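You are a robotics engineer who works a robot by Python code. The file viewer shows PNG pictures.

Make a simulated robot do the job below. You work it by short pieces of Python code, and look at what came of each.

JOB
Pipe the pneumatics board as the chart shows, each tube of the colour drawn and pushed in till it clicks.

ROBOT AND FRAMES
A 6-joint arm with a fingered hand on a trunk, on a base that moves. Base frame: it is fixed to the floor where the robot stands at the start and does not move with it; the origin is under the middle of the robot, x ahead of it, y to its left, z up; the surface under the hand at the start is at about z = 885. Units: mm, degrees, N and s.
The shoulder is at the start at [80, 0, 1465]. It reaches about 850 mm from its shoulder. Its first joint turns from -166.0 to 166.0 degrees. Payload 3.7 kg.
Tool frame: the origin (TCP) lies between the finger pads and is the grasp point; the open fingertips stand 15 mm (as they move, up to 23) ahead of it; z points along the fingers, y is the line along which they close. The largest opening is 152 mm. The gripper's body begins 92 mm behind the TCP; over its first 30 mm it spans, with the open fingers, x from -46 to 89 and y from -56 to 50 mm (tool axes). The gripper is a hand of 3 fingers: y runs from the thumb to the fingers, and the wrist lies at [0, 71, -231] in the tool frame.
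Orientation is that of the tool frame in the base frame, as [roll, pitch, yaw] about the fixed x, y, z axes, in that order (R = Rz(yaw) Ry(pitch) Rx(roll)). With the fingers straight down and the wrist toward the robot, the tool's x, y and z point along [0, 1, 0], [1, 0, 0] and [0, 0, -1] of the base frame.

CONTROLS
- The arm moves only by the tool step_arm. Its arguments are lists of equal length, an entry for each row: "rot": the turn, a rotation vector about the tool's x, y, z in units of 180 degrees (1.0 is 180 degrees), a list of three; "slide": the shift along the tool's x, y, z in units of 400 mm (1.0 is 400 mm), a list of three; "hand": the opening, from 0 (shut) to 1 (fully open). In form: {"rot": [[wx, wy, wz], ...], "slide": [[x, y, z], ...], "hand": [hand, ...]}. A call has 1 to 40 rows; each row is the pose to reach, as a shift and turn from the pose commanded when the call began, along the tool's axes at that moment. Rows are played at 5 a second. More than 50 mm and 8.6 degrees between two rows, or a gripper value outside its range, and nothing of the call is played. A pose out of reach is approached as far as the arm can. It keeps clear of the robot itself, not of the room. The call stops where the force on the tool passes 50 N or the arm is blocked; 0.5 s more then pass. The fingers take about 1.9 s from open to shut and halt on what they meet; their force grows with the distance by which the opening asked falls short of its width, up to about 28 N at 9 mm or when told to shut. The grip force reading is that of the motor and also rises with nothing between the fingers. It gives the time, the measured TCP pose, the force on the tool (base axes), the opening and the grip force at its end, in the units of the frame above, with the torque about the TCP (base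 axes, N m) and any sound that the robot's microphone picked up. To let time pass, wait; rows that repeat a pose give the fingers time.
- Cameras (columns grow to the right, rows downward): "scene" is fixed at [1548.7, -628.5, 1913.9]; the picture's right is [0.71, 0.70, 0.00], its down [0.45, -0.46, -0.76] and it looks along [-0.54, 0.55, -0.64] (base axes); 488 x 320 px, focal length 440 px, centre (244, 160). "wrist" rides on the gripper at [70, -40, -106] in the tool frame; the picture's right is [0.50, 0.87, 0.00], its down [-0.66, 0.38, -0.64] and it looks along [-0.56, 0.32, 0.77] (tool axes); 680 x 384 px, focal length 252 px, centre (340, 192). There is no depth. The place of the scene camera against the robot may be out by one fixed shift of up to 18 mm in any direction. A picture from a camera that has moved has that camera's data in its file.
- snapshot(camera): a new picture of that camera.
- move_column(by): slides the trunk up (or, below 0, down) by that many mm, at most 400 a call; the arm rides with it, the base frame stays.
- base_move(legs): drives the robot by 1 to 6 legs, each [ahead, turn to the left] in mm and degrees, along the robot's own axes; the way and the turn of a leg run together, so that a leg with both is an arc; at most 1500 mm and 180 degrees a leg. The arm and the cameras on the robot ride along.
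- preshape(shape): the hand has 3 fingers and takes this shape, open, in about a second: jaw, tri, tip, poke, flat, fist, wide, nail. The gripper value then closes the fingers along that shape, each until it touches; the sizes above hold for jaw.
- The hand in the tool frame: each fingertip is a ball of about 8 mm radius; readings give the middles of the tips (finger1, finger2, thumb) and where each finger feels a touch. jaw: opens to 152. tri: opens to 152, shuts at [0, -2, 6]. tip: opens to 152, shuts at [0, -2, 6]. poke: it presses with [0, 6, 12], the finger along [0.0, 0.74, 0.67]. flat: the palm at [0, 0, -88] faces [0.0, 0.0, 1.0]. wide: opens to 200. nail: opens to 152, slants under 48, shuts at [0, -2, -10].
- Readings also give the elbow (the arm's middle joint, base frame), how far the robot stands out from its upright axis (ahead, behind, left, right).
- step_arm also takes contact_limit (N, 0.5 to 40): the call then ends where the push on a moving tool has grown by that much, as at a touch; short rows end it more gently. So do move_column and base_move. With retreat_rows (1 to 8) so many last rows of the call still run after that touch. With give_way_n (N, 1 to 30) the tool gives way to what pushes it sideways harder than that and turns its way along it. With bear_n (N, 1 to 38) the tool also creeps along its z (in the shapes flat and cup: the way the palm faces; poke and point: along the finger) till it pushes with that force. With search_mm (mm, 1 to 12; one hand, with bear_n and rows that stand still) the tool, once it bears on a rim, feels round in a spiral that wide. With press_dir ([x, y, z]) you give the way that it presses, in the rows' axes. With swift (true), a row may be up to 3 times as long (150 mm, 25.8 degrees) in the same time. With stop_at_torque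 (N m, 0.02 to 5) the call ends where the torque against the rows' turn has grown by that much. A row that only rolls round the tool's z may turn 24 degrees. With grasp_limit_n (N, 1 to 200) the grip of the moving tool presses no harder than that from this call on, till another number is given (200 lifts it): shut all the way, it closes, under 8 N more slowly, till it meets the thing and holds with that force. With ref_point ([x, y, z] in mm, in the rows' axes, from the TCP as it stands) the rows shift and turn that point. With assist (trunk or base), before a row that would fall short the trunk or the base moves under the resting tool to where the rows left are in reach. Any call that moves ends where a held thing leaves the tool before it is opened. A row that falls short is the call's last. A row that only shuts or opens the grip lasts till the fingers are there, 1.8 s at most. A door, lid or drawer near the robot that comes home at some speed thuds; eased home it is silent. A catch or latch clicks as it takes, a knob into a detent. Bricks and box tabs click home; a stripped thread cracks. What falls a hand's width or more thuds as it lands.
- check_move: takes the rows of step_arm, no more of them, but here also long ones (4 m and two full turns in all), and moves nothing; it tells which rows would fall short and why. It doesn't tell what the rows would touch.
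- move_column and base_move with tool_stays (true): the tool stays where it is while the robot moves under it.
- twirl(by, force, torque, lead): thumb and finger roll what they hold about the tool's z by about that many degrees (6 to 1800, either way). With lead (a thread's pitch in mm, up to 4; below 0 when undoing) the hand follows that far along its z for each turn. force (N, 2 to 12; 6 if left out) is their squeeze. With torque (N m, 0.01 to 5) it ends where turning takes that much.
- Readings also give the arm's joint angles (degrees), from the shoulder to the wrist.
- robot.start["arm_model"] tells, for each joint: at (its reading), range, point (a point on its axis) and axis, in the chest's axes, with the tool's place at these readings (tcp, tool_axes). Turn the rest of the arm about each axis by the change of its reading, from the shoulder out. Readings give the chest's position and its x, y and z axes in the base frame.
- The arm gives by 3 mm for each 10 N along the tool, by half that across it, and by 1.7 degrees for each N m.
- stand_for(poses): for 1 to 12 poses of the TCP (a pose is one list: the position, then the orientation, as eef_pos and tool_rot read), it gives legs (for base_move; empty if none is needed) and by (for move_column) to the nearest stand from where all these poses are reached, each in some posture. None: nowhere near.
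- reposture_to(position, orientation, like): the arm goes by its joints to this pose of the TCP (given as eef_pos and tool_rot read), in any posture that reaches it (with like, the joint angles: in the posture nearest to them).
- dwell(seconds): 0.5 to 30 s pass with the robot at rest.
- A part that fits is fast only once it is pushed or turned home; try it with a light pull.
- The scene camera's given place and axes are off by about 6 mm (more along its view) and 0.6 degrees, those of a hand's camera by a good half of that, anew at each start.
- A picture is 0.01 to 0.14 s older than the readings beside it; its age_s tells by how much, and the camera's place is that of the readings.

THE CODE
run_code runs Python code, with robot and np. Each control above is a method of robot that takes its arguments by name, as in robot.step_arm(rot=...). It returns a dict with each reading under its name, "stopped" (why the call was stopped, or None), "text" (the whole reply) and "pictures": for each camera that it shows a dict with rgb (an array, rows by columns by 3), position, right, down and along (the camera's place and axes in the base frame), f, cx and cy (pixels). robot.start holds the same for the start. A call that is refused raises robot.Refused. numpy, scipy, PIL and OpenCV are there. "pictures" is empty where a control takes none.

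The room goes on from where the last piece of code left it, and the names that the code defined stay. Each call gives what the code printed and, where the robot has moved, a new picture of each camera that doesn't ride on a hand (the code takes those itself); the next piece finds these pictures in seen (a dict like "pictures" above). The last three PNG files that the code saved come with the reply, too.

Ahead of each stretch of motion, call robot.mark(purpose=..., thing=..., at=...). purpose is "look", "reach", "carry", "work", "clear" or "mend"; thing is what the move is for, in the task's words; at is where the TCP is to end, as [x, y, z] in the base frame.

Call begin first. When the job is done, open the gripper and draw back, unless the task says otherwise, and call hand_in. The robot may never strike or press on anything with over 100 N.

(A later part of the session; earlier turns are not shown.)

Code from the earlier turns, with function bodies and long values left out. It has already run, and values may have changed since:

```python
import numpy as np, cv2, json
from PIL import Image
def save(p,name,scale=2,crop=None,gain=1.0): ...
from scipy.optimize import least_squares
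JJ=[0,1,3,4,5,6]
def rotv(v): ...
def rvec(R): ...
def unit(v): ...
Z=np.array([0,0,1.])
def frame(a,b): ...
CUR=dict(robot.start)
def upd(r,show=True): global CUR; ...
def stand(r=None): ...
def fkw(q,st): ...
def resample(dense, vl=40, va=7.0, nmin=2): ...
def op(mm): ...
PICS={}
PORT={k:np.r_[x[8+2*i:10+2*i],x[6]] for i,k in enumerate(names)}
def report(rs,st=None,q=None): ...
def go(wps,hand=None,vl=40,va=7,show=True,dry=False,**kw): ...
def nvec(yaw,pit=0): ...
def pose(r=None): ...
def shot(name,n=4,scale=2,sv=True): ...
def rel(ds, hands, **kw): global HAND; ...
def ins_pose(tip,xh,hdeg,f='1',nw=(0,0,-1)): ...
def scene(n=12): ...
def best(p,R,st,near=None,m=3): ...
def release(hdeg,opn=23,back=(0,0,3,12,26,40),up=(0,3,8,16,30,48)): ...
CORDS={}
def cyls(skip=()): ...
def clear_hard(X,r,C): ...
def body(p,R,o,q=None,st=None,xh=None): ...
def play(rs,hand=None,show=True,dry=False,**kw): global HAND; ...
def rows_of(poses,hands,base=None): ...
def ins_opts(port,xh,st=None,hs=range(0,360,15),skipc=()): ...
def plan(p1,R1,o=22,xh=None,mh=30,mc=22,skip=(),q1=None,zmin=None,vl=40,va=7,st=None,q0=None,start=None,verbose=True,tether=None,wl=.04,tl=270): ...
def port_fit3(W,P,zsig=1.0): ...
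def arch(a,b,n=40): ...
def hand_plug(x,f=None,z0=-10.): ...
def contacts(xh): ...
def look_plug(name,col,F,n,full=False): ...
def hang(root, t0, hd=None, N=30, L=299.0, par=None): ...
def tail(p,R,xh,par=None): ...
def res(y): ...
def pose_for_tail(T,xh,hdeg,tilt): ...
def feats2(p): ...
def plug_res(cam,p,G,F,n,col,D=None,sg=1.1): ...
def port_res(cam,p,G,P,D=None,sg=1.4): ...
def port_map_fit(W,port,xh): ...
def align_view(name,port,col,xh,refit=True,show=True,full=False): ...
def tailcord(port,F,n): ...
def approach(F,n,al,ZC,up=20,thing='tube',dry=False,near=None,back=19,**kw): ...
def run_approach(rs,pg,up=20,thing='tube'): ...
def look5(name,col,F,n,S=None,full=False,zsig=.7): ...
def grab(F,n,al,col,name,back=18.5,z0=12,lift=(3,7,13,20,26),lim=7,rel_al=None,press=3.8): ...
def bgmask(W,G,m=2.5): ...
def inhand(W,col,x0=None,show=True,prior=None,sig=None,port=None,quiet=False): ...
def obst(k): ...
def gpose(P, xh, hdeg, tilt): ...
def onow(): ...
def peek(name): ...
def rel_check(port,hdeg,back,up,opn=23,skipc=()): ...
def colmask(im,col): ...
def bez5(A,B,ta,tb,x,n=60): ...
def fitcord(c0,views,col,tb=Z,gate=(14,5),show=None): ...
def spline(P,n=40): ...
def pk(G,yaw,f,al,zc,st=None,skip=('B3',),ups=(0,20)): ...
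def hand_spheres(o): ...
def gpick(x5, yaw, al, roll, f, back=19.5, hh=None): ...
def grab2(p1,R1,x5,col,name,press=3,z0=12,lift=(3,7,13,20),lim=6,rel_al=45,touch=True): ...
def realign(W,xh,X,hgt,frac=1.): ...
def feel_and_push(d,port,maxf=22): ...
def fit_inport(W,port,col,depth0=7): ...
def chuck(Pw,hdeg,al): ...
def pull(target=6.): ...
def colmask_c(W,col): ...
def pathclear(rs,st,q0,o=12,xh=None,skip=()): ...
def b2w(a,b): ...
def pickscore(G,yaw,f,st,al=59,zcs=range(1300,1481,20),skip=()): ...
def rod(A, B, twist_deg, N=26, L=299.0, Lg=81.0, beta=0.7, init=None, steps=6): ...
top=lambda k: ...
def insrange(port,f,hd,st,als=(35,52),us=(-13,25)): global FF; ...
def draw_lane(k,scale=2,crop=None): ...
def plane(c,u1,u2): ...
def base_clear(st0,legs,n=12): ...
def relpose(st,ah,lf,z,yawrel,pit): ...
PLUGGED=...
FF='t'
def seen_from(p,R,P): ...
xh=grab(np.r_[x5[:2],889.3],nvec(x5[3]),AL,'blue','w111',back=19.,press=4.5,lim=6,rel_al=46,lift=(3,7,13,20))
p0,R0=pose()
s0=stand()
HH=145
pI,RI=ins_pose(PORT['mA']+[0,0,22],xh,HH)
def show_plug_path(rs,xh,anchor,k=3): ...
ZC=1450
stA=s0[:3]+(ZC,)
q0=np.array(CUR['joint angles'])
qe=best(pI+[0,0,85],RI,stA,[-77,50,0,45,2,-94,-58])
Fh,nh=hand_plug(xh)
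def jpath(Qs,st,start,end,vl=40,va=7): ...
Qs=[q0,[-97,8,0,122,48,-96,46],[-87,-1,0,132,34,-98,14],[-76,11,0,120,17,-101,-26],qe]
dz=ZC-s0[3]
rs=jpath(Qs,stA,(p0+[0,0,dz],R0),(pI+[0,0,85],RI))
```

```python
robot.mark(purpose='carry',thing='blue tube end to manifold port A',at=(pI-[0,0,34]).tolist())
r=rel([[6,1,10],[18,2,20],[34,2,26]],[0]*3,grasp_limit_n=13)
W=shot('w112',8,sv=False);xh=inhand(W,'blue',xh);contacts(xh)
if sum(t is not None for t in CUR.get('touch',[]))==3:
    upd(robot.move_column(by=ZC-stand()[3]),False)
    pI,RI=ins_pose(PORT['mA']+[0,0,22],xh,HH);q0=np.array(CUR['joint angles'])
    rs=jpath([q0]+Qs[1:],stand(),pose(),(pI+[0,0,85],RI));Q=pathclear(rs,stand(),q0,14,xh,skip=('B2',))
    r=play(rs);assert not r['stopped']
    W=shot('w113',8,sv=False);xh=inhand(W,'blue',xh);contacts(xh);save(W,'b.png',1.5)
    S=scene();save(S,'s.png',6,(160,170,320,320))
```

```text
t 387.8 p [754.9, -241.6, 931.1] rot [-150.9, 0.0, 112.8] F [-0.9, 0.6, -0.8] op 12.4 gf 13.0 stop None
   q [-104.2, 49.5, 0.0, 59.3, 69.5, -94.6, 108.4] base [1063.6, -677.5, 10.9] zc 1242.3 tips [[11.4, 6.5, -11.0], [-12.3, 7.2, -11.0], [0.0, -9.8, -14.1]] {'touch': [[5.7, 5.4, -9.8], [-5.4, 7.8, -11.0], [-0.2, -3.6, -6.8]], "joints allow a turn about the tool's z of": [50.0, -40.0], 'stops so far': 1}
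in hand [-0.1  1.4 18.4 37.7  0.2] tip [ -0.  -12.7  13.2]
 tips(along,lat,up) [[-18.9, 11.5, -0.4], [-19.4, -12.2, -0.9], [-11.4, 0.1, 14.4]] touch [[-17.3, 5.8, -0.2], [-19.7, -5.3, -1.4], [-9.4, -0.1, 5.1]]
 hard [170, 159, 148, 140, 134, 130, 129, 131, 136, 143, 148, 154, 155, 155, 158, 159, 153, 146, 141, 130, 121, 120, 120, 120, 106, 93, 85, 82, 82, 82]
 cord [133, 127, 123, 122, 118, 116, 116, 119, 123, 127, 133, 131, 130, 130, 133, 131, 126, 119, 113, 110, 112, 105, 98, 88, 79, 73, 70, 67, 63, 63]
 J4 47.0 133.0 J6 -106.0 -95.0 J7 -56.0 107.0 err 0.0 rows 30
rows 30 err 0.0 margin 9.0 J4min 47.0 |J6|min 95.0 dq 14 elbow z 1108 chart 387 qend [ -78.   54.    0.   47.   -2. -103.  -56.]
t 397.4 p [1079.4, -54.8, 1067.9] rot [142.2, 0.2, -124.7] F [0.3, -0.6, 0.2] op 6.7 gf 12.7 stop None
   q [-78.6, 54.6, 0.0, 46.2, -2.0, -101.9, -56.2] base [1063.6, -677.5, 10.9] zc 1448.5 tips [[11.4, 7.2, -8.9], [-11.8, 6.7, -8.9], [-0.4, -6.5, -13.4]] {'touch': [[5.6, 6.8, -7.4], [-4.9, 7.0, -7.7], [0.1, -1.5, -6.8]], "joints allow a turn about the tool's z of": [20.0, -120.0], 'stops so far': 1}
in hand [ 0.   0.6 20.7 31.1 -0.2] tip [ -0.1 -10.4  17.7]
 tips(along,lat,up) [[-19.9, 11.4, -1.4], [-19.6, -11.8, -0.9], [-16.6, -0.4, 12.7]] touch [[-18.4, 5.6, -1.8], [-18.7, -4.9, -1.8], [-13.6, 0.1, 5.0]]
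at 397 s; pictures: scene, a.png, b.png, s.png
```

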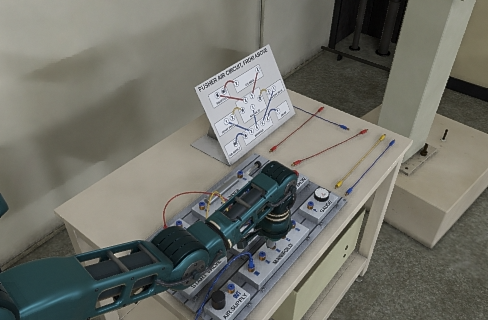

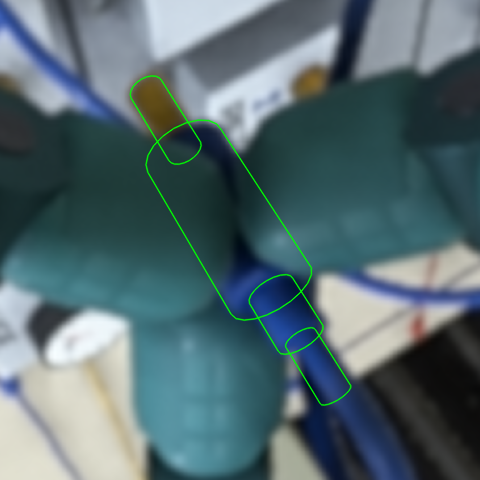

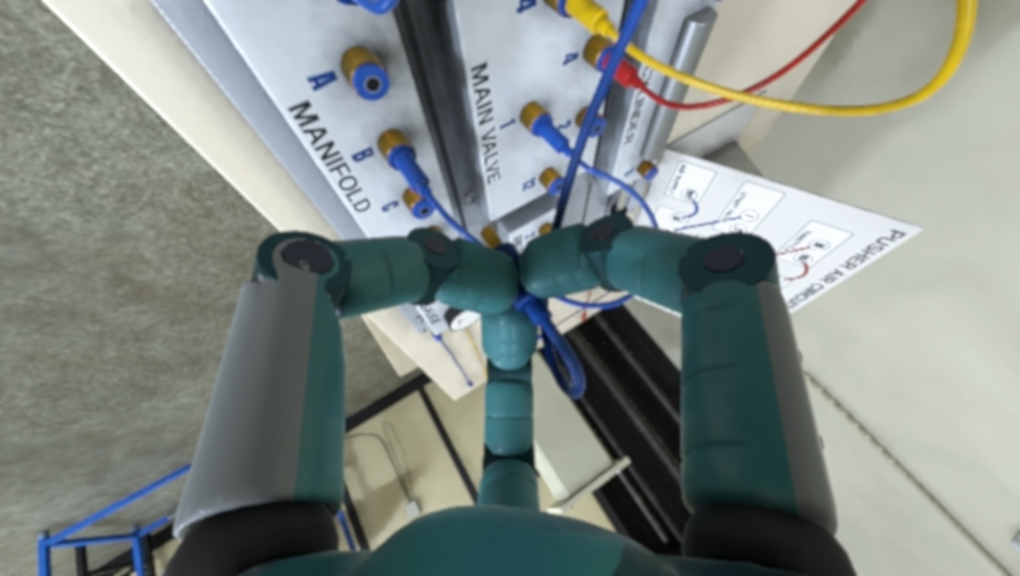

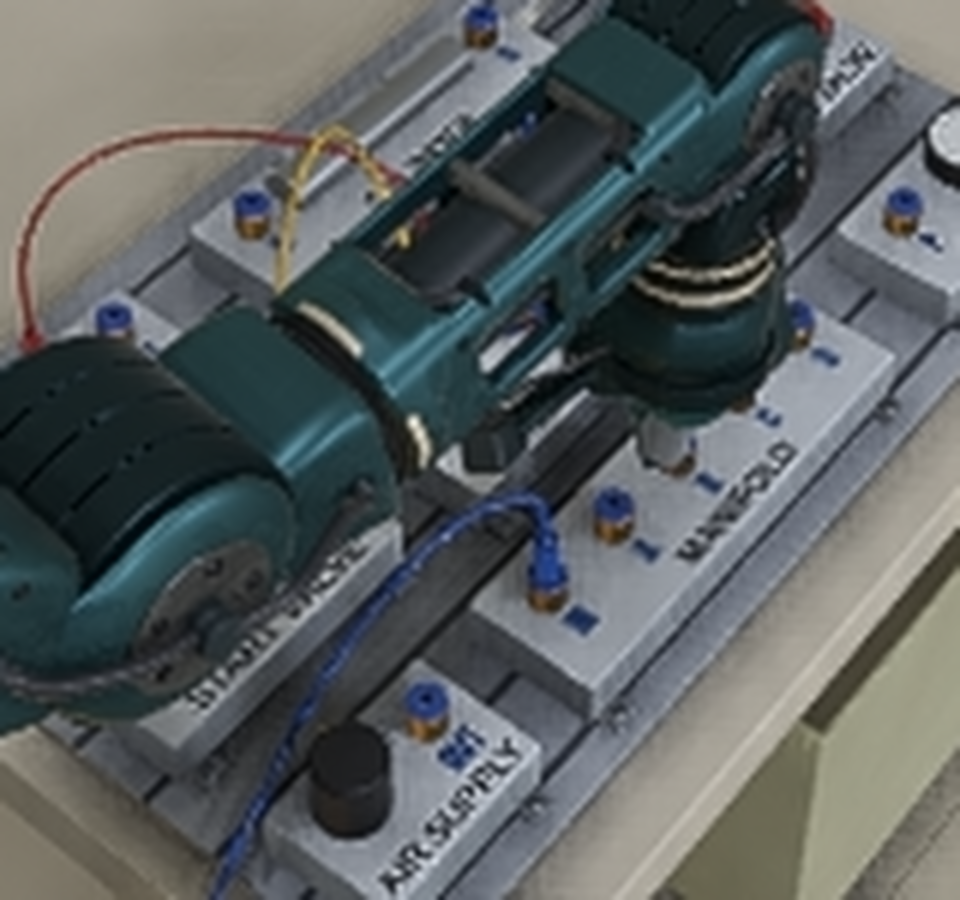

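```python
for zc in (1365,1385,1405):
    print(zc);ins_opts('mA',xh,st=stand()[:3]+(zc,),hs=range(130,185,10),skipc=('B2',))
```

```text
1365
130 [-81, 55, 0, 39, -5, -102, -38] hard 10.0 2 open 11.0 other 10.0 cord 11.0
140 [-81, 58, 0, 33, -7, -97, -49] hard 13.0 2 open 14.0 other 13.0 cord 19.0
1385
130 [-81, 56, 0, 33, -5, -96, -38] hard 10.0 2 open 11.0 other 10.0 cord 11.0
140 [-81, 60, 0, 23, -6, -90, -48] hard 13.0 2 open 14.0 other 13.0 cord 19.0
1405
130 [-81, 59, 0, 22, -5, -88, -37] hard 10.0 2 open 11.0 other 10.0 cord 11.0
at 397 s; pictures: none, as the robot has not moved
```

```python
for zc in (1330,1345,1355):
  for hd in (135,140,145,150):
    o=[]
    for u in (-16,22):
        p_,R_=ins_pose(PORT['mA']+[0,0,u],xh,hd);q=best(p_,R_,stand()[:3]+(zc,),m=0);o.append(None if q is None else q[[3,5]].round().tolist())
    print(zc,hd,o)
```

```text
1330 135 [[44.0, -107.0], [50.0, -114.0]]
1330 140 [[41.0, -105.0], [47.0, -112.0]]
1330 145 [[38.0, -102.0], [45.0, -110.0]]
1330 150 [[34.0, -99.0], [41.0, -107.0]]
1345 135 [[41.0, -104.0], [48.0, -111.0]]
1345 140 [[38.0, -101.0], [45.0, -109.0]]
1345 145 [[34.0, -99.0], [42.0, -107.0]]
1345 150 [[29.0, -95.0], [39.0, -104.0]]
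1355 135 [[38.0, -101.0], [46.0, -109.0]]
1355 140 [[35.0, -99.0], [44.0, -107.0]]
1355 145 [[31.0, -96.0], [41.0, -105.0]]
1355 150 [[24.0, -92.0], [37.0, -102.0]]
at 397 s; pictures: none, as the robot has not moved
```

```python
HH=143;pI,RI=ins_pose(PORT['mA']+[0,0,22],xh,HH);dz=stand()[3]-1343
r=go([(pI+[0,0,dz],RI)],grasp_limit_n=20);assert not r['stopped']
r=upd(robot.move_column(by=-dz,contact_limit=8))
W,xh,X,d=align_view('w114','mA','blue',xh,full=True)
```

```text
rows 3 err 0.0 margin 7.0 J4min 44.0 |J6|min 105.0 dq 2 elbow z 1284 chart 470 qend [ -80.   59.    0.   44.   -7. -108.  -53.]
t 398.5 p [1081.8, -56.6, 1092.3] rot [148.8, -0.4, -127.3] F [-0.4, -0.9, 0.7] op 5.9 gf 19.7 stop None
   q [-80.7, 59.9, 0.0, 41.9, -6.9, -107.5, -53.0] base [1063.6, -677.5, 10.9] zc 1448.5 tips [[10.8, 6.1, -9.3], [-10.8, 6.9, -9.3], [-0.4, -4.4, -15.1]] {'touch': [[4.5, 5.6, -6.9], [-6.4, 6.1, -6.6], [-0.3, -0.4, -9.0]], "joints allow a turn about the tool's z of": [20.0, -120.0], 'stops so far': 1}
t 405.9 p [1081.2, -53.7, 986.6] rot [148.8, -0.4, -127.3] F [0.0, 1.0, 0.2] op 5.6 gf 19.7 stop None
   q [-80.6, 60.0, 0.0, 41.0, -6.9, -106.6, -52.9] base [1063.6, -677.5, 10.9] zc 1345.5 tips [[11.0, 5.6, -10.5], [-11.3, 6.2, -10.4], [0.4, -5.5, -12.7]] {'touch': [[6.8, 5.9, -9.4], [-6.1, 6.5, -8.7], [0.3, -1.7, -8.7]], 'stops so far': 1}
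in hand [-0.2  1.1 20.6 46.2 -0.2] tip [ -0.3 -17.3  11.8]
 tips(along,lat,up) [[-19.9, 11.2, 0.3], [-20.2, -11.1, -0.2], [-13.4, 0.7, 9.5]] touch [[-19.4, 7.0, -0.7], [-19.3, -5.9, -1.7], [-13.4, 0.6, 4.0]]
 port [1080.2  -54.7  942.9] 0.13 map [1081.   -54.8  942.6] tip-port [ 7.1 -4.9 25.1] n [ 0.203 -0.159 -0.966] eef-cam [ 0.8  0.8 -0.5]
at 406 s; pictures: scene, a.png
```

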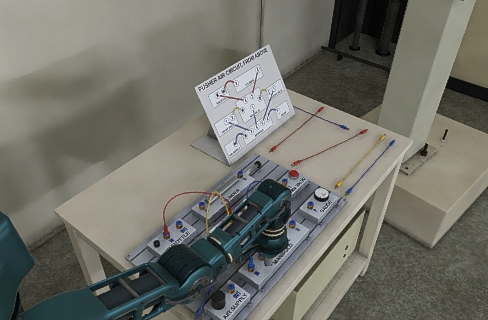

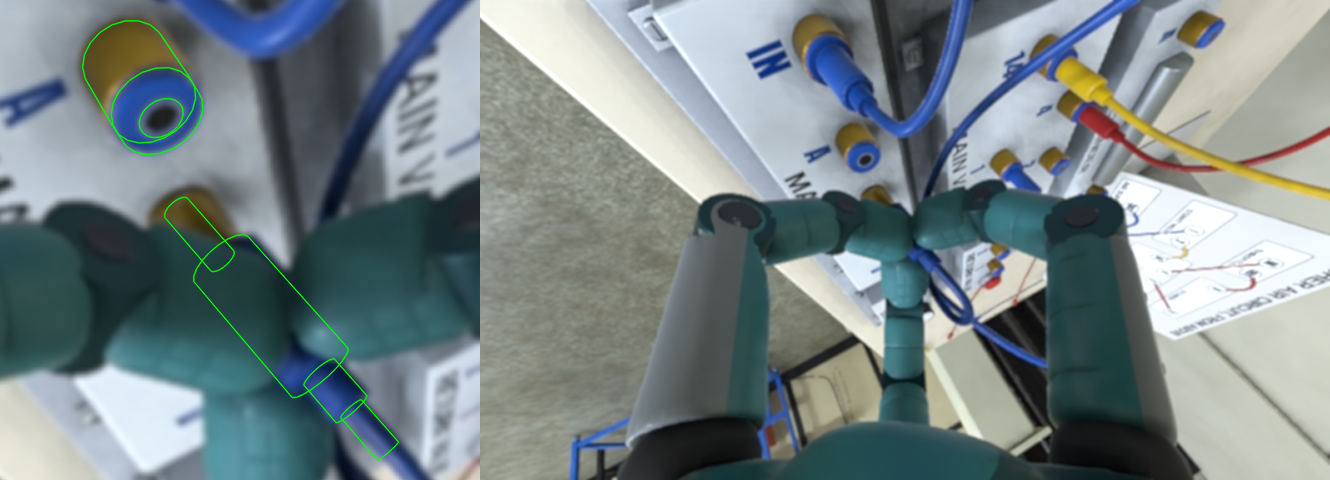

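```python
def cmp(names,box=(290,140,400,250),sc=6,g=.65,fn='a.png'):
    Image.fromarray(np.hstack([cv2.resize(np.clip((PICS[k]['f32'][box[1]:box[3],box[0]:box[2]]/255)**g*255,0,255).astype(np.uint8),None,fx=sc,fy=sc,interpolation=cv2.INTER_CUBIC) for k in names])).save(fn)
cmp(['w113','w114'])
```

```text
at 406 s; pictures: a.png
```

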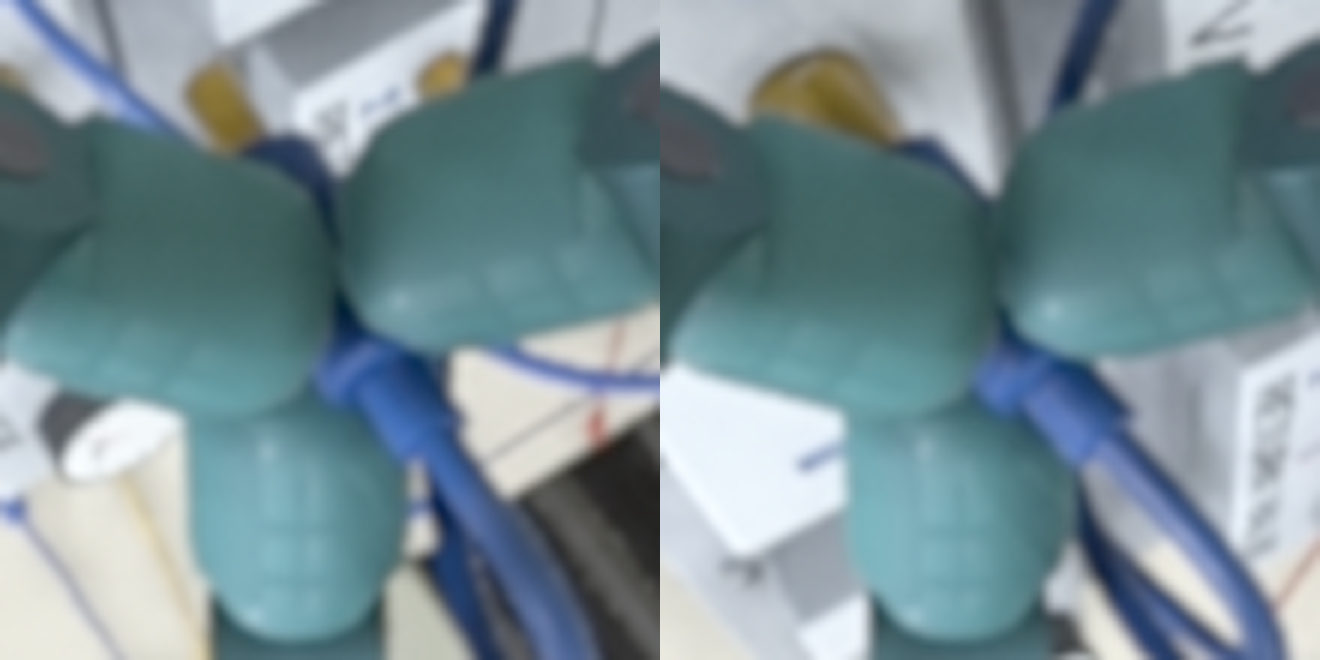

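```python
xh[3]=44
r=realign(W,xh,X,12,1.)
W,xh,X,d=align_view('w115','mA','blue',xh,full=True)
```

```text
rows 5 err 0.0 margin 7.0 J4min 46.0 |J6|min 104.0 dq 4 elbow z 1152 chart 436 qend [ -77.   50.    0.   56.    3. -104.  -54.]
t 407.4 p [1078.7, -53.9, 976.2] rot [135.7, -0.2, -127.8] F [-1.2, 0.3, 0.2] op 5.6 gf 19.5 stop None
   q [-76.8, 50.1, 0.0, 55.3, 3.7, -103.0, -53.7] base [1063.6, -677.5, 10.9] zc 1345.5 tips [[11.0, 5.6, -10.5], [-11.3, 6.2, -10.4], [0.4, -5.5, -12.7]] {'touch': [[5.5, 6.1, -9.0], [-6.5, 5.9, -9.8], [-1.1, -0.9, -7.9]], "joints allow a turn about the tool's z of": [50.0, -120.0], 'stops so far': 1}
in hand [-0.3  0.  20.4 44.7 -0.5] tip [ -0.6 -15.8  13. ]
 tips(along,lat,up) [[-19.9, 11.4, 1.3], [-20.1, -11.0, 0.8], [-13.6, 0.8, 10.8]] touch [[-19.1, 5.9, -0.1], [-19.5, -6.1, 0.6], [-13.4, -0.7, 4.1]]
 port [1081.4  -55.2  941.3] 0.28 map [1081.   -54.8  942.6] tip-port [-0.5  0.2 12. ] n [ 0.008 -0.001 -1.   ] eef-cam [-0.2  0.2  2.5]
at 407 s; pictures: scene, a.png
```

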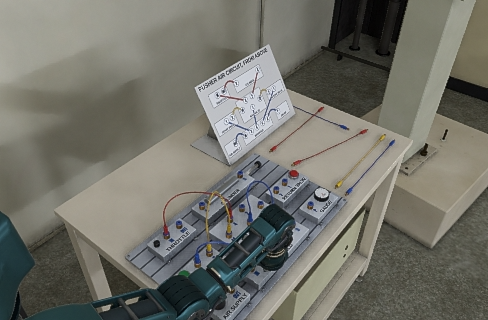

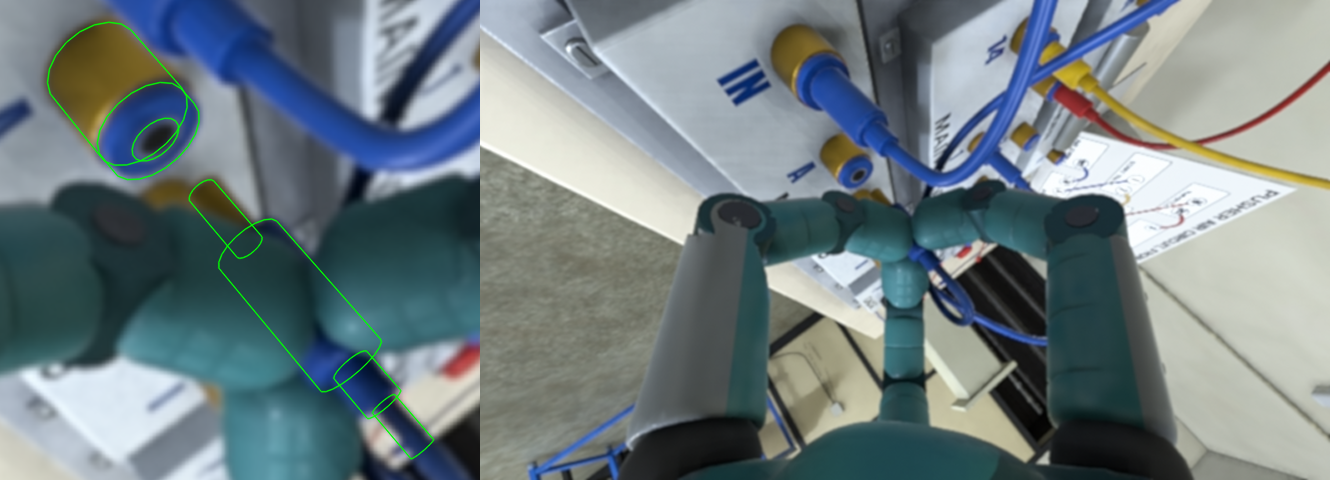

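```python
r=rel([[-d[0],-d[1],-4],[-d[0],-d[1],-8]],[0,0])
W,xh,X,d=align_view('w116','mA','blue',xh)
cmp(['w115','w116'],box=(270,110,380,220),fn='b.png')
```

```text
t 408.2 p [1079.1, -53.5, 965.8] rot [135.8, -0.2, -127.8] F [-0.6, -0.3, -0.1] op 5.6 gf 20.2 stop None
   q [-76.8, 49.9, 0.0, 53.9, 3.7, -101.4, -53.9] base [1063.6, -677.5, 10.9] zc 1345.5 tips [[11.0, 5.6, -10.5], [-11.3, 6.2, -10.4], [0.4, -5.5, -12.7]] {'touch': [[6.1, 6.1, -8.8], [-6.1, 7.0, -8.9], [0.0, -1.1, -8.3]], "joints allow a turn about the tool's z of": [40.0, -120.0], 'stops so far': 1}
in hand [-0.3 -0.3 20.4 44.4 -1.1] tip [ -0.9 -15.4  13.3]
 tips(along,lat,up) [[-20.0, 11.3, 1.7], [-19.9, -11.0, 1.2], [-13.6, 0.8, 11.1]] touch [[-19.0, 6.4, 0.1], [-19.5, -5.8, -0.5], [-13.5, 0.4, 4.9]]
 port [1081.5  -55.4  942. ] 0.33 map [1081.   -54.8  942.6] tip-port [-1.2  1.3  3. ] n [ 0.013  0.011 -1.   ] eef-cam [0.7 0.2 0.5]
at 408 s; pictures: scene, a.png, b.png
```

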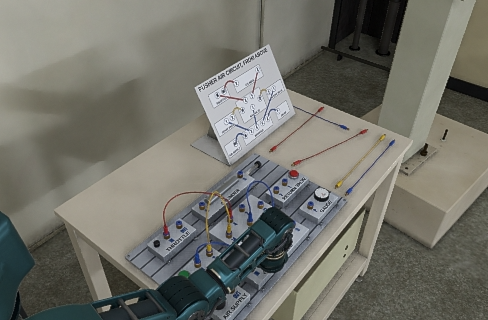

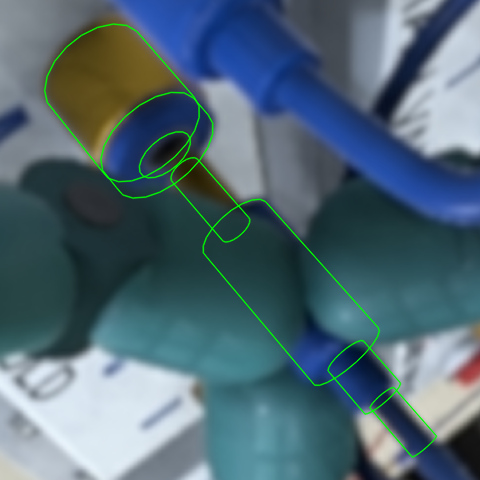

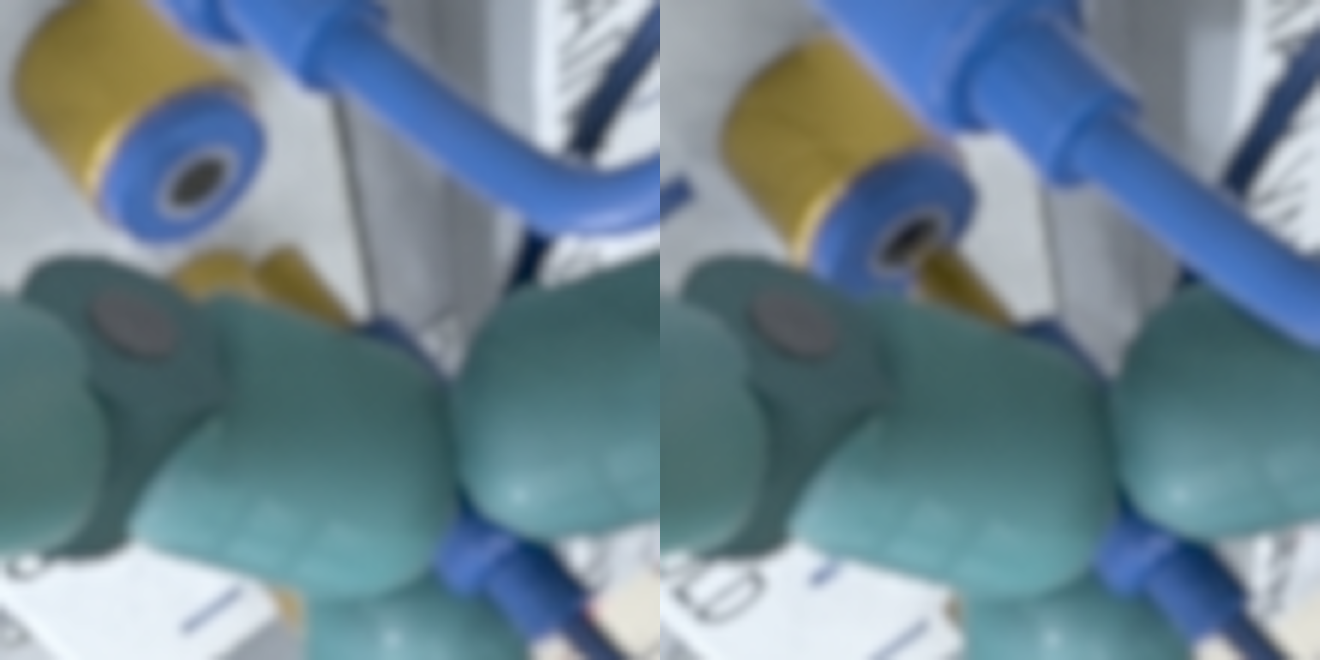

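```python
ok=feel_and_push(np.array([-.7,.7,3.3]),'mA');print(ok)
W=peek('w117')
```

```text
t 409.9 p [1079.9, -55.7, 957.8] rot [136.0, -0.1, -127.6] F [-0.5, -0.3, 4.7] op 5.7 gf 19.6 stop None
   q [-76.8, 49.6, 0.0, 52.4, 3.4, -99.7, -54.1] base [1063.6, -677.5, 10.9] zc 1346.0 tips [[11.0, 5.6, -10.5], [-11.3, 6.2, -10.4], [0.4, -5.5, -12.7]] {'touch': [[6.0, 6.2, -7.1], [-5.8, 5.9, -9.1], [0.1, -2.2, -9.5]], "joints allow a turn about the tool's z of": [40.0, -110.0], 'stops so far': 1}
  depth 5.1
t 412.1 p [1079.7, -54.2, 949.9] rot [135.4, 0.5, -127.6] F [-1.4, -2.1, 17.6] op 6.6 gf 19.3 stop None
   q [-76.8, 49.5, 0.0, 50.4, 3.5, -97.2, -54.3] base [1063.6, -677.5, 10.9] zc 1347.3 tips [[11.0, 5.6, -10.5], [-11.3, 6.2, -10.4], [0.1, -5.1, -14.8]] {'touch': [[5.9, 6.6, -8.1], [-5.6, 6.2, -9.3], [0.4, -0.9, -9.1]], "joints allow a turn about the tool's z of": [30.0, -110.0], 'heard': 'snap', 'stops so far': 1}
  depth 12.3 heard snap [-0.01, -0.01, 0.0]
True
at 412 s; pictures: scene, a.png
```

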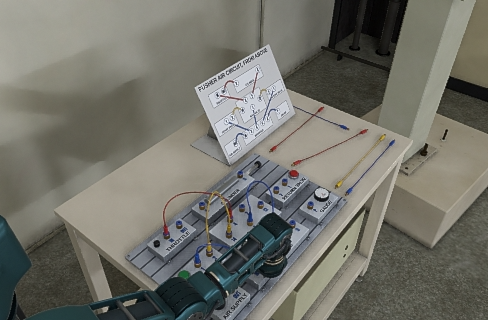

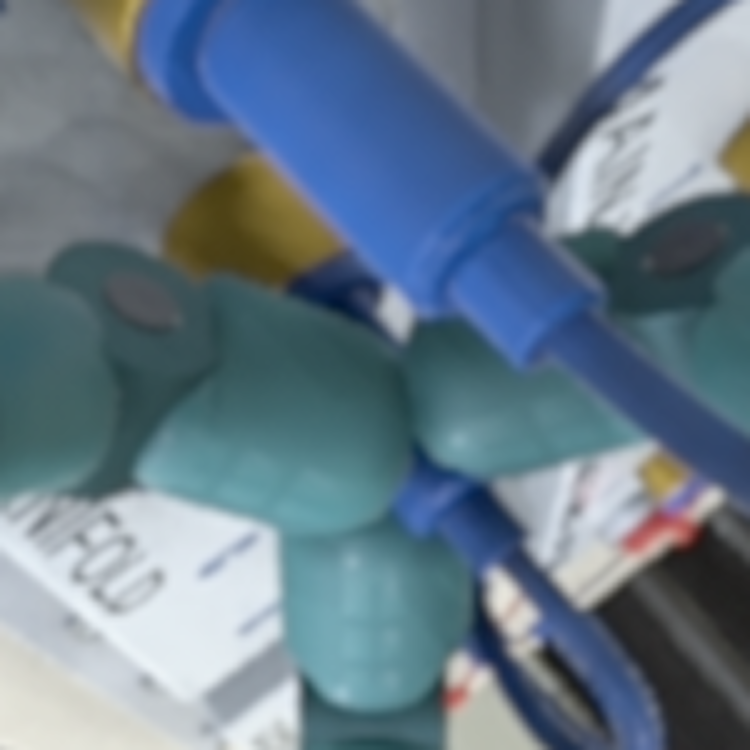

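```python
ok=pull()
CORDS['B1']=spline([[1086,-104,974],[1080,-114,994],[1067,-147,998],[1062,-208,960],[1070,-260,915],[1071,-284,892],[1078,-340,845]])
for bk,up in (((0,2,8,14,20,24),(1.5,6,14,26,42,62)),((0,2,10,20,30,38),(1.5,6,14,26,42,58))):
    rel_check('mA',HH,bk,up,opn=22,skipc=('B2',))
```

```text
t 413.1 p [1079.5, -54.7, 949.8] rot [136.1, -0.1, -127.7] F [0.1, 0.0, 2.4] op 5.4 gf 20.0 stop None
   q [-76.8, 49.5, 0.0, 51.2, 3.3, -98.5, -54.1] base [1063.6, -677.5, 10.9] zc 1347.1 tips [[11.0, 5.6, -10.5], [-11.3, 6.2, -10.4], [0.1, -5.1, -14.8]] {'touch': [[5.9, 6.3, -9.7], [-6.7, 6.2, -8.1], [0.3, 0.2, -10.0]], "joints allow a turn about the tool's z of": [40.0, -110.0], 'stops so far': 1}
t 414.4 p [1078.6, -53.5, 952.2] rot [136.1, -0.2, -127.8] F [0.8, -2.0, -7.7] op 4.8 gf 19.7 stop None
   q [-76.9, 49.4, 0.0, 52.0, 3.3, -99.5, -54.0] base [1063.6, -677.5, 10.9] zc 1346.3 tips [[10.6, 5.8, -8.7], [-10.9, 5.8, -9.5], [0.0, -4.1, -14.8]] {'mean force': [0.51, -0.78, -8.46], 'touch': [[5.7, 6.0, -8.7], [-6.3, 6.0, -9.1], [0.2, -0.2, -10.6]], "joints allow a turn about the tool's z of": [40.0, -120.0], 'stops so far': 1}
  pull holds 8.46 N
[(0, 1.5, 5, 2, 14, 15), (2, 6, 7, 2, 16, 15), (8, 14, 15, 2, 17, 13), (14, 26, 23, 9, 19, 12), (20, 42, 28, 0, 25, 11), (24, 62, 39, 1, 38, 10)]
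rows 6 err 0.0 margin 1.0 J4min 53.0 |J6|min 100.0 dq 4 elbow z 1143 chart 434 qend [ -74.   49.    0.   67.    4. -114.  -55.]
[(0, 1.5, 5, 2, 14, 15), (2, 6, 7, 2, 16, 15), (10, 14, 15, 2, 16, 13), (20, 26, 19, 9, 15, 11), (30, 42, 29, 9, 20, 11), (38, 58, 42, 0, 33, 10)]
rows 6 err 0.0 margin 0.0 J4min 53.0 |J6|min 100.0 dq 4 elbow z 1138 chart 434 qend [ -73.   47.    0.   70.    4. -115.  -57.]
at 414 s; pictures: scene
```

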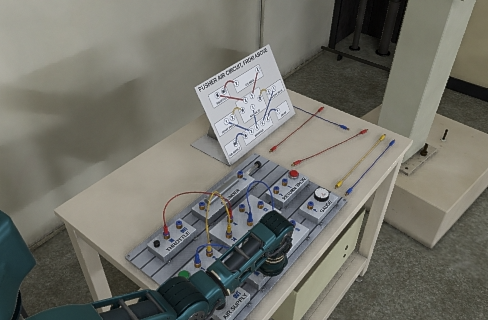

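```python
PLUGGED|={'mA'}
release(HH,22,(0,2,10,20,32),(1.5,6,14,26,38))
upd(robot.move_column(by=95))
W=shot('w118',4,sv=False);save(W,'a.png',2)
S=scene(16);save(S,'s.png',8,(170,190,290,300))
```

```text
t 417.7 p [1106.0, -73.0, 992.5] rot [136.1, -0.1, -127.8] F [-0.6, 0.5, 0.0] op 21.2 gf 0.0 stop None
   q [-73.9, 46.9, 0.0, 65.8, 3.6, -110.7, -56.3] base [1063.6, -677.5, 10.9] zc 1346.0 tips [[16.2, 8.4, -9.7], [-17.7, 9.2, -10.4], [-0.3, -18.9, -10.6]] {"joints allow a turn about the tool's z of": [20.0, -120.0], 'stops so far': 1}
t 419.5 p [1106.2, -73.9, 1085.8] rot [136.2, -0.1, -127.9] F [-0.1, 0.0, 0.4] op 21.2 gf 0.1 stop None
   q [-73.9, 47.0, 0.0, 65.6, 3.6, -110.7, -56.2] base [1063.6, -677.5, 10.9] zc 1439.9 tips [[16.2, 8.4, -9.7], [-17.7, 9.2, -10.4], [-0.3, -18.9, -10.6]] {'stops so far': 1}
at 419 s; pictures: scene, a.png, s.png
```

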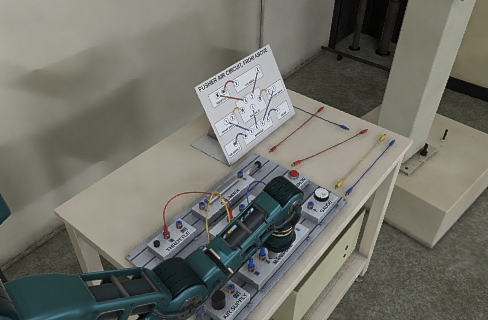

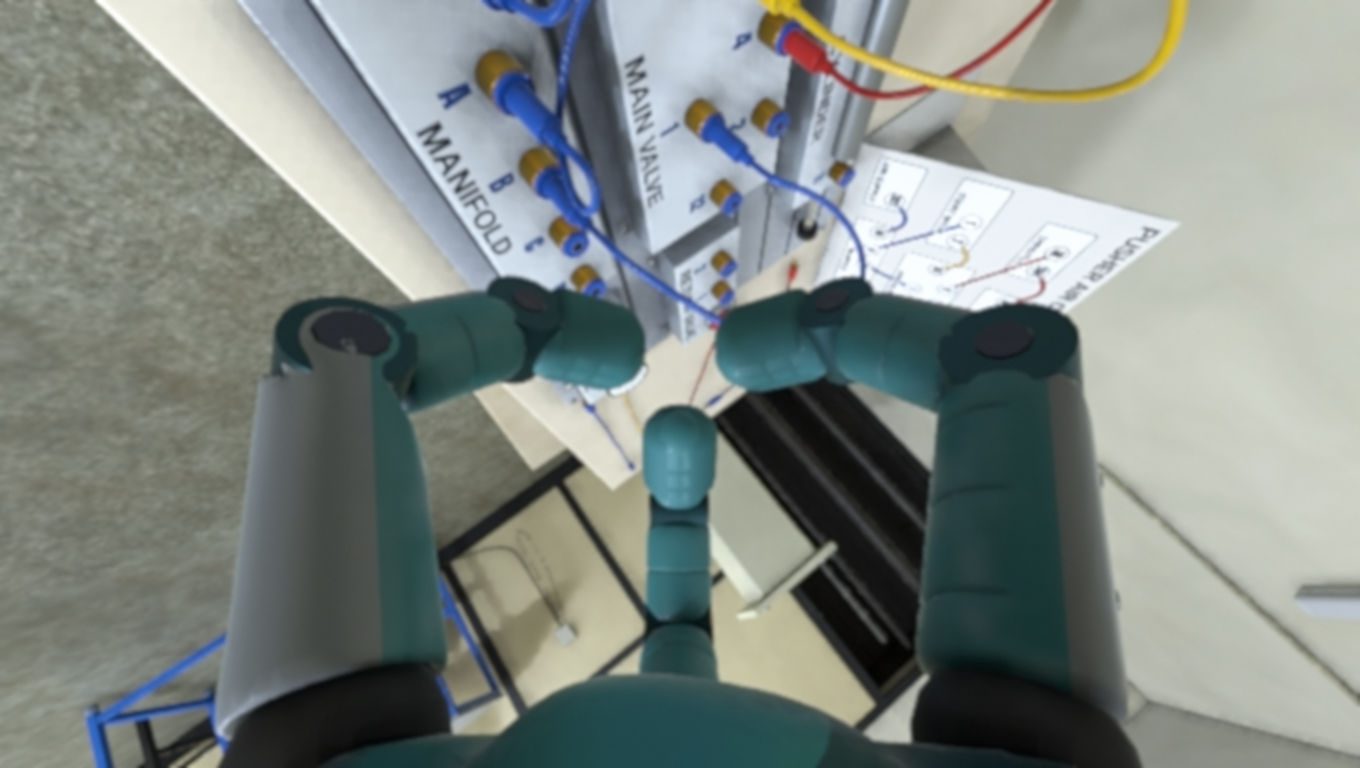

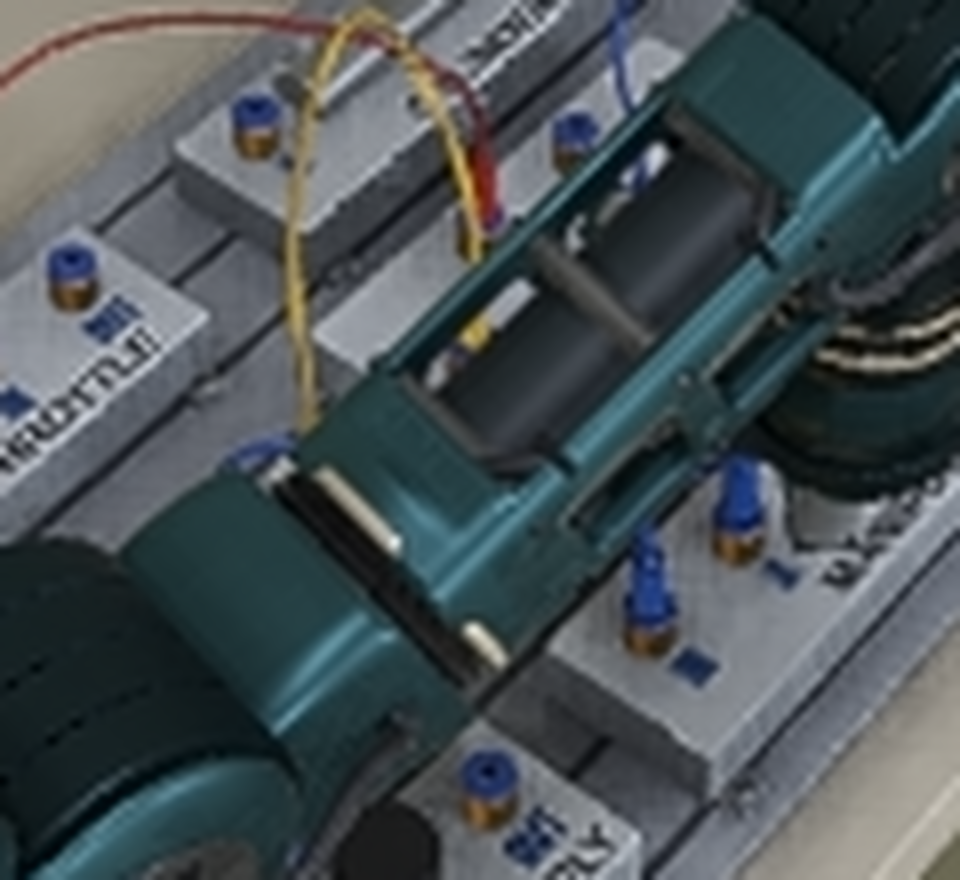

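```python
c0=spline([[974,-195,974],[970,-190,998],[985,-160,1003],[1015,-115,990],[1045,-60,990],[1060,-30,1005],[1075,-42,1003],[1081,-55,974]])
CORDS['B2']=c0
def airpick(Fw,n3,f,al,u=1.,along=19.,roll=0):
    # hand pose for a plug in the air; the tool's z lies 'al' from the nose, on its lower side
    global FF
    f0=FF;FF=f;x_=np.array([0,u,along,al,0.]);Fh,nh=hand_plug(x_);FF=f0
    hz=unit(n3*[1,1,0]);side=unit(np.cross(np.cross(Z,hz),n3));side=side*np.sign(-side@hz)  # perpendicular to the nose, toward the anchor and down
    side=rotv(n3*np.radians(roll))@side
    R=frame(n3,side)@frame(nh,Z).T
    return np.array(Fw)-R@Fh,R,x_
Fq=np.array([1082,-352,835.]);nq=nvec(278,-55)
for f in '12t':
  for al in (25,35):
    p_,R_,x_=airpick(Fq,nq,f,al)
    o=[]
    for zc in (1320,1380,1440,1480):
        st_=stand()[:3]+(zc,);q=best(p_,R_,st_);q2=best(p_-R_[:,2]*70,R_,st_)
        if q is None: continue
        X_,r_=body(p_,R_,30,q,st_);o.append((zc,q.round().astype(int).tolist(),None if q2 is None else int(q2[5]),int(clear_hard(X_,r_,cyls()).min())))
    print(f,al,R_[:,2].round(2),o)
for f in '12t':
    FF=f
    for zc in (1380,1440,1480):
        print(f,zc);ins_opts('aOUT',np.array([0,1,19.5,33,0.]),st=stand()[:3]+(zc,),hs=(30,45,60,120,135,150,165,180,195),skipc=('B1',))
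FF='t'
```

```text
1 25 [ 0.02 -0.17 -0.98] [(1320, [-101, 8, 0, 109, -38, -109, -125], None, -4), (1380, [-101, 6, 0, 98, -36, -99, -117], -109, -4), (1440, [-101, 6, 0, 85, -36, -88, -109], -99, -4), (1480, [-101, 8, 0, 74, -36, -81, -104], -92, -4)]
1 35 [ 0. -0. -1.] [(1320, [-102, 2, 0, 115, -39, -102, -119], None, 2), (1380, [-102, 0, 0, 105, -38, -92, -111], -103, 2), (1440, [-102, 0, 0, 92, -39, -82, -102], -93, 2), (1480, [-102, 1, 0, 82, -40, -75, -97], -86, 2)]
2 25 [ 0.02 -0.17 -0.98] [(1320, [-79, 7, 0, 110, 37, -106, 129], None, -6), (1380, [-79, 5, 0, 99, 35, -96, 122], -106, -6), (1440, [-79, 5, 0, 86, 35, -85, 114], -96, -6), (1480, [-79, 6, 0, 76, 36, -78, 109], -89, -6)]
2 35 [ 0. -0. -1.] [(1320, [-78, 1, 0, 117, 37, -99, 123], -111, 2), (1380, [-78, -1, 0, 106, 37, -88, 115], -100, 2), (1440, [-78, -1, 0, 93, 38, -78, 107], -90, 2), (1480, [-78, 0, 0, 83, 39, -71, 102], -83, 2)]
t 25 [ 0.02 -0.17 -0.98] [(1480, [-89, 34, 0, 27, 2, -110, 2], None, -4)]
t 35 [ 0. -0. -1.] []
1 1380
60 [-105, 21, 0, 87, -64, -102, -72] hard 1.0 11 open 1.0 other 15.0 cord 45.0
120 [-84, 4, 0, 111, -15, -55, -133] hard -10.0 12 open -10.0 other 7.0 cord 71.0
135 [-76, 6, 0, 109, 10, -53, -158] hard 1.0 11 open 1.0 other 16.0 cord 81.0
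180 [-65, 23, 0, 83, 55, -77, 149] hard 2.0 20 open 3.0 other 2.0 cord 68.0
195 [-65, 32, 0, 69, 61, -87, 136] hard 0.0 19 open 2.0 other 0.0 cord 58.0
1 1440
60 [-105, 20, 0, 76, -63, -97, -61] hard 1.0 11 open 1.0 other 15.0 cord 45.0
120 [-84, 3, 0, 100, -18, -42, -128] hard -10.0 12 open -10.0 other 7.0 cord 71.0
135 [-76, 4, 0, 98, 12, -41, -161] hard 1.0 11 open 1.0 other 16.0 cord 81.0
165 [-66, 15, 0, 83, 50, -59, 153] hard 5.0 20 open 7.0 other 5.0 cord 74.0
180 [-65, 23, 0, 71, 58, -70, 138] hard 2.0 20 open 3.0 other 2.0 cord 68.0
195 [-65, 32, 0, 55, 62, -80, 124] hard 0.0 19 open 2.0 other 0.0 cord 58.0
1 1480
45 [-105, 31, 0, 48, -58, -102, -38] hard 10.0 1 open 11.0 other 10.0 cord 46.0
60 [-105, 21, 0, 65, -62, -92, -52] hard 1.0 11 open 1.0 other 15.0 cord 45.0
120 [-84, 2, 0, 91, -22, -34, -123] hard -10.0 12 open -10.0 other 7.0 cord 71.0
135 [-76, 4, 0, 89, 15, -32, -165] hard 1.0 11 open 1.0 other 16.0 cord 81.0
150 [-70, 9, 0, 83, 42, -42, 163] hard 10.0 11 open 11.0 other 10.0 cord 82.0
165 [-66, 16, 0, 74, 55, -54, 144] hard 5.0 20 open 7.0 other 5.0 cord 74.0
180 [-65, 24, 0, 60, 62, -66, 129] hard 2.0 20 open 3.0 other 2.0 cord 68.0
195 [-65, 36, 0, 39, 65, -75, 113] hard 0.0 19 open 2.0 other 0.0 cord 58.0
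2 1380
60 [-92, 6, 0, 109, -5, -53, 152] hard 1.0 20 open 1.0 other 1.0 cord 45.0
120 [-67, 16, 0, 96, 61, -93, 80] hard -10.0 21 open -10.0 other -10.0 cord 71.0
135 [-65, 23, 0, 85, 65, -105, 70] hard 1.0 20 open 1.0 other 1.0 cord 81.0
2 1440
30 [-103, 14, 0, 85, -48, -57, -156] hard 5.0 11 open 7.0 other 14.0 cord 39.0
60 [-92, 4, 0, 98, -6, -40, 154] hard 1.0 20 open 1.0 other 1.0 cord 45.0
120 [-67, 14, 0, 84, 61, -87, 69] hard -10.0 21 open -10.0 other -10.0 cord 71.0
135 [-65, 22, 0, 73, 62, -99, 58] hard 1.0 20 open 1.0 other 1.0 cord 81.0
2 1480
30 [-103, 14, 0, 76, -53, -51, -148] hard 5.0 11 open 7.0 other 14.0 cord 39.0
45 [-99, 8, 0, 85, 143, 39, 11] hard 10.0 10 open 11.0 other 11.0 cord 46.0
60 [-92, 4, 0, 90, -7, -32, 156] hard 1.0 20 open 1.0 other 1.0 cord 45.0
120 [-67, 15, 0, 75, 62, -82, 62] hard -10.0 21 open -10.0 other -10.0 cord 71.0
135 [-65, 23, 0, 62, 61, -95, 50] hard 1.0 20 open 1.0 other 1.0 cord 81.0
150 [-65, 34, 0, 43, 57, -104, 35] hard 10.0 20 open 11.0 other 10.0 cord 82.0
t 1380
t 1440
180 [-77, 33, 0, 67, -7, -99, -93] hard 2.0 11 open 3.0 other 10.0 cord 68.0
195 [-77, 36, 0, 60, -7, -95, -107] hard 0.0 10 open 2.0 other 10.0 cord 58.0
t 1480
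30 [-92, 28, 0, 66, 7, -96, 74] hard 5.0 20 open 7.0 other 5.0 cord -6.0
45 [-92, 25, 0, 71, 6, -100, 58] hard 10.0 19 open 11.0 other 10.0 cord 3.0
150 [-78, 26, 0, 70, -6, -99, -62] hard 10.0 2 open 11.0 other 10.0 cord 82.0
165 [-77, 29, 0, 65, -7, -95, -77] hard 5.0 11 open 7.0 other 10.0 cord 74.0
180 [-77, 33, 0, 58, -7, -90, -92] hard 2.0 11 open 3.0 other 10.0 cord 68.0
195 [-77, 37, 0, 50, -7, -85, -106] hard 0.0 10 open 2.0 other 10.0 cord 58.0
at 419 s; pictures: none, as the robot has not moved
```

```python
FF='1';p_,R_,x_=airpick(Fq,nq,'1',35);pv=p_+[0,-8,85]
p0,R0=pose();dz=1478-stand()[3];stA=stand()[:3]+(1478,)
rs=plan(pv,R_,o=36,st=stA,start=(p0+[0,0,dz],R0),q1=best(pv,R_,stA,[-102,1,0,90,-40,-85,-100]),mh=35,mc=30);report(rs,stA);Q=pathclear(rs,stA,CUR['joint angles'],36)
```

```text
cost 6.7 q1 [-103.   -2.    0.  104.  -39.  -90. -108.] rows 15
 p [[1103, -70, 1124], [1077, -96, 1097], [1056, -127, 1075], [1042, -163, 1055], [1035, -202, 1037], [1035, -242, 1018], [1043, -281, 994], [1059, -318, 965], [1081, -355, 925]]
 hard [131, 108, 91, 83, 85, 74, 59, 46, 36, 35, 45, 52] cord [113, 90, 68, 52, 43, 42, 46, 52, 58, 61, 62, 62] tether 0
rows 15 err 0.0 margin 4.0 J4min 69.0 |J6|min 90.0 dq 5 elbow z 1136 chart 490 qend [-103.   -2.    0.  104.  -39.  -90. -108.]
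 hard [121, 104, 92, 85, 84, 82, 68, 55, 44, 36, 35, 40, 50, 54, 52]
 cord [105, 85, 68, 55, 46, 42, 44, 49, 54, 59, 61, 62, 63, 64, 63]
 J4 69.0 106.0 J6 -111.0 -90.0 J7 -108.0 -58.0 err 0.0 rows 15
at 419 s; pictures: none, as the robot has not moved
```

```python
CORDS['B2x']=arch('st1','mA')
rs=plan(pv,R_,o=36,st=stA,start=(p0+[0,0,dz],R0),q1=best(pv,R_,stA,[-102,1,0,90,-40,-85,-100]),mh=35,mc=18);ok=report(rs,stA);Q=pathclear(rs,stA,CUR['joint angles'],36)
assert ok
robot.mark(purpose='reach',thing='hanging end of the blue tube',at=p_.tolist())
upd(robot.move_column(by=dz),False)
r=play(rs,op(36));del CORDS['B2x']
W=shot('w119',8,sv=False);save(W,'a.png',2)
S=scene(16);save(S,'s.png',8,(170,190,290,320))
```

```text
cost 6.6 q1 [-103.   -2.    0.  104.  -39.  -90. -108.] rows 14
 p [[1103, -70, 1124], [1092, -99, 1093], [1074, -134, 1068], [1056, -173, 1047], [1042, -214, 1028], [1035, -254, 1009], [1039, -292, 986], [1054, -325, 959], [1081, -355, 925]]
 hard [131, 107, 88, 80, 80, 62, 48, 38, 34, 38, 47, 52] cord [71, 45, 31, 23, 20, 23, 29, 41, 58, 61, 61, 62] tether 0
rows 14 err 0.0 margin 4.0 J4min 70.0 |J6|min 90.0 dq 5 elbow z 1136 chart 504 qend [-103.   -2.    0.  104.  -39.  -90. -108.]
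 hard [119, 99, 86, 81, 78, 62, 49, 40, 36, 36, 42, 50, 54, 52]
 cord [59, 40, 34, 25, 23, 25, 31, 40, 54, 61, 62, 62, 63, 63]
 J4 70.0 105.0 J6 -111.0 -90.0 J7 -108.0 -59.0 err 0.0 rows 14
rows 14 err 0.0 margin 4.0 J4min 70.0 |J6|min 90.0 dq 5 elbow z 1136 chart 504 qend [-103.   -2.    0.  104.  -39.  -90. -108.]
t 423.8 p [1082.8, -353.7, 925.1] rot [-179.8, 0.3, -52.0] F [0.5, 0.8, 0.8] op 34.0 gf 0.1 stop None
   q [-102.7, -1.3, 0.0, 103.2, -38.7, -89.8, -108.5] base [1063.6, -677.5, 10.9] zc 1478.4 tips [[23.0, 13.5, -9.3], [-23.1, 13.2, -10.0], [-0.2, -26.4, -10.4]] {"joints allow a turn about the tool's z of": [40.0, -50.0], 'stops so far': 1}
at 424 s; pictures: scene, a.png, s.png
```

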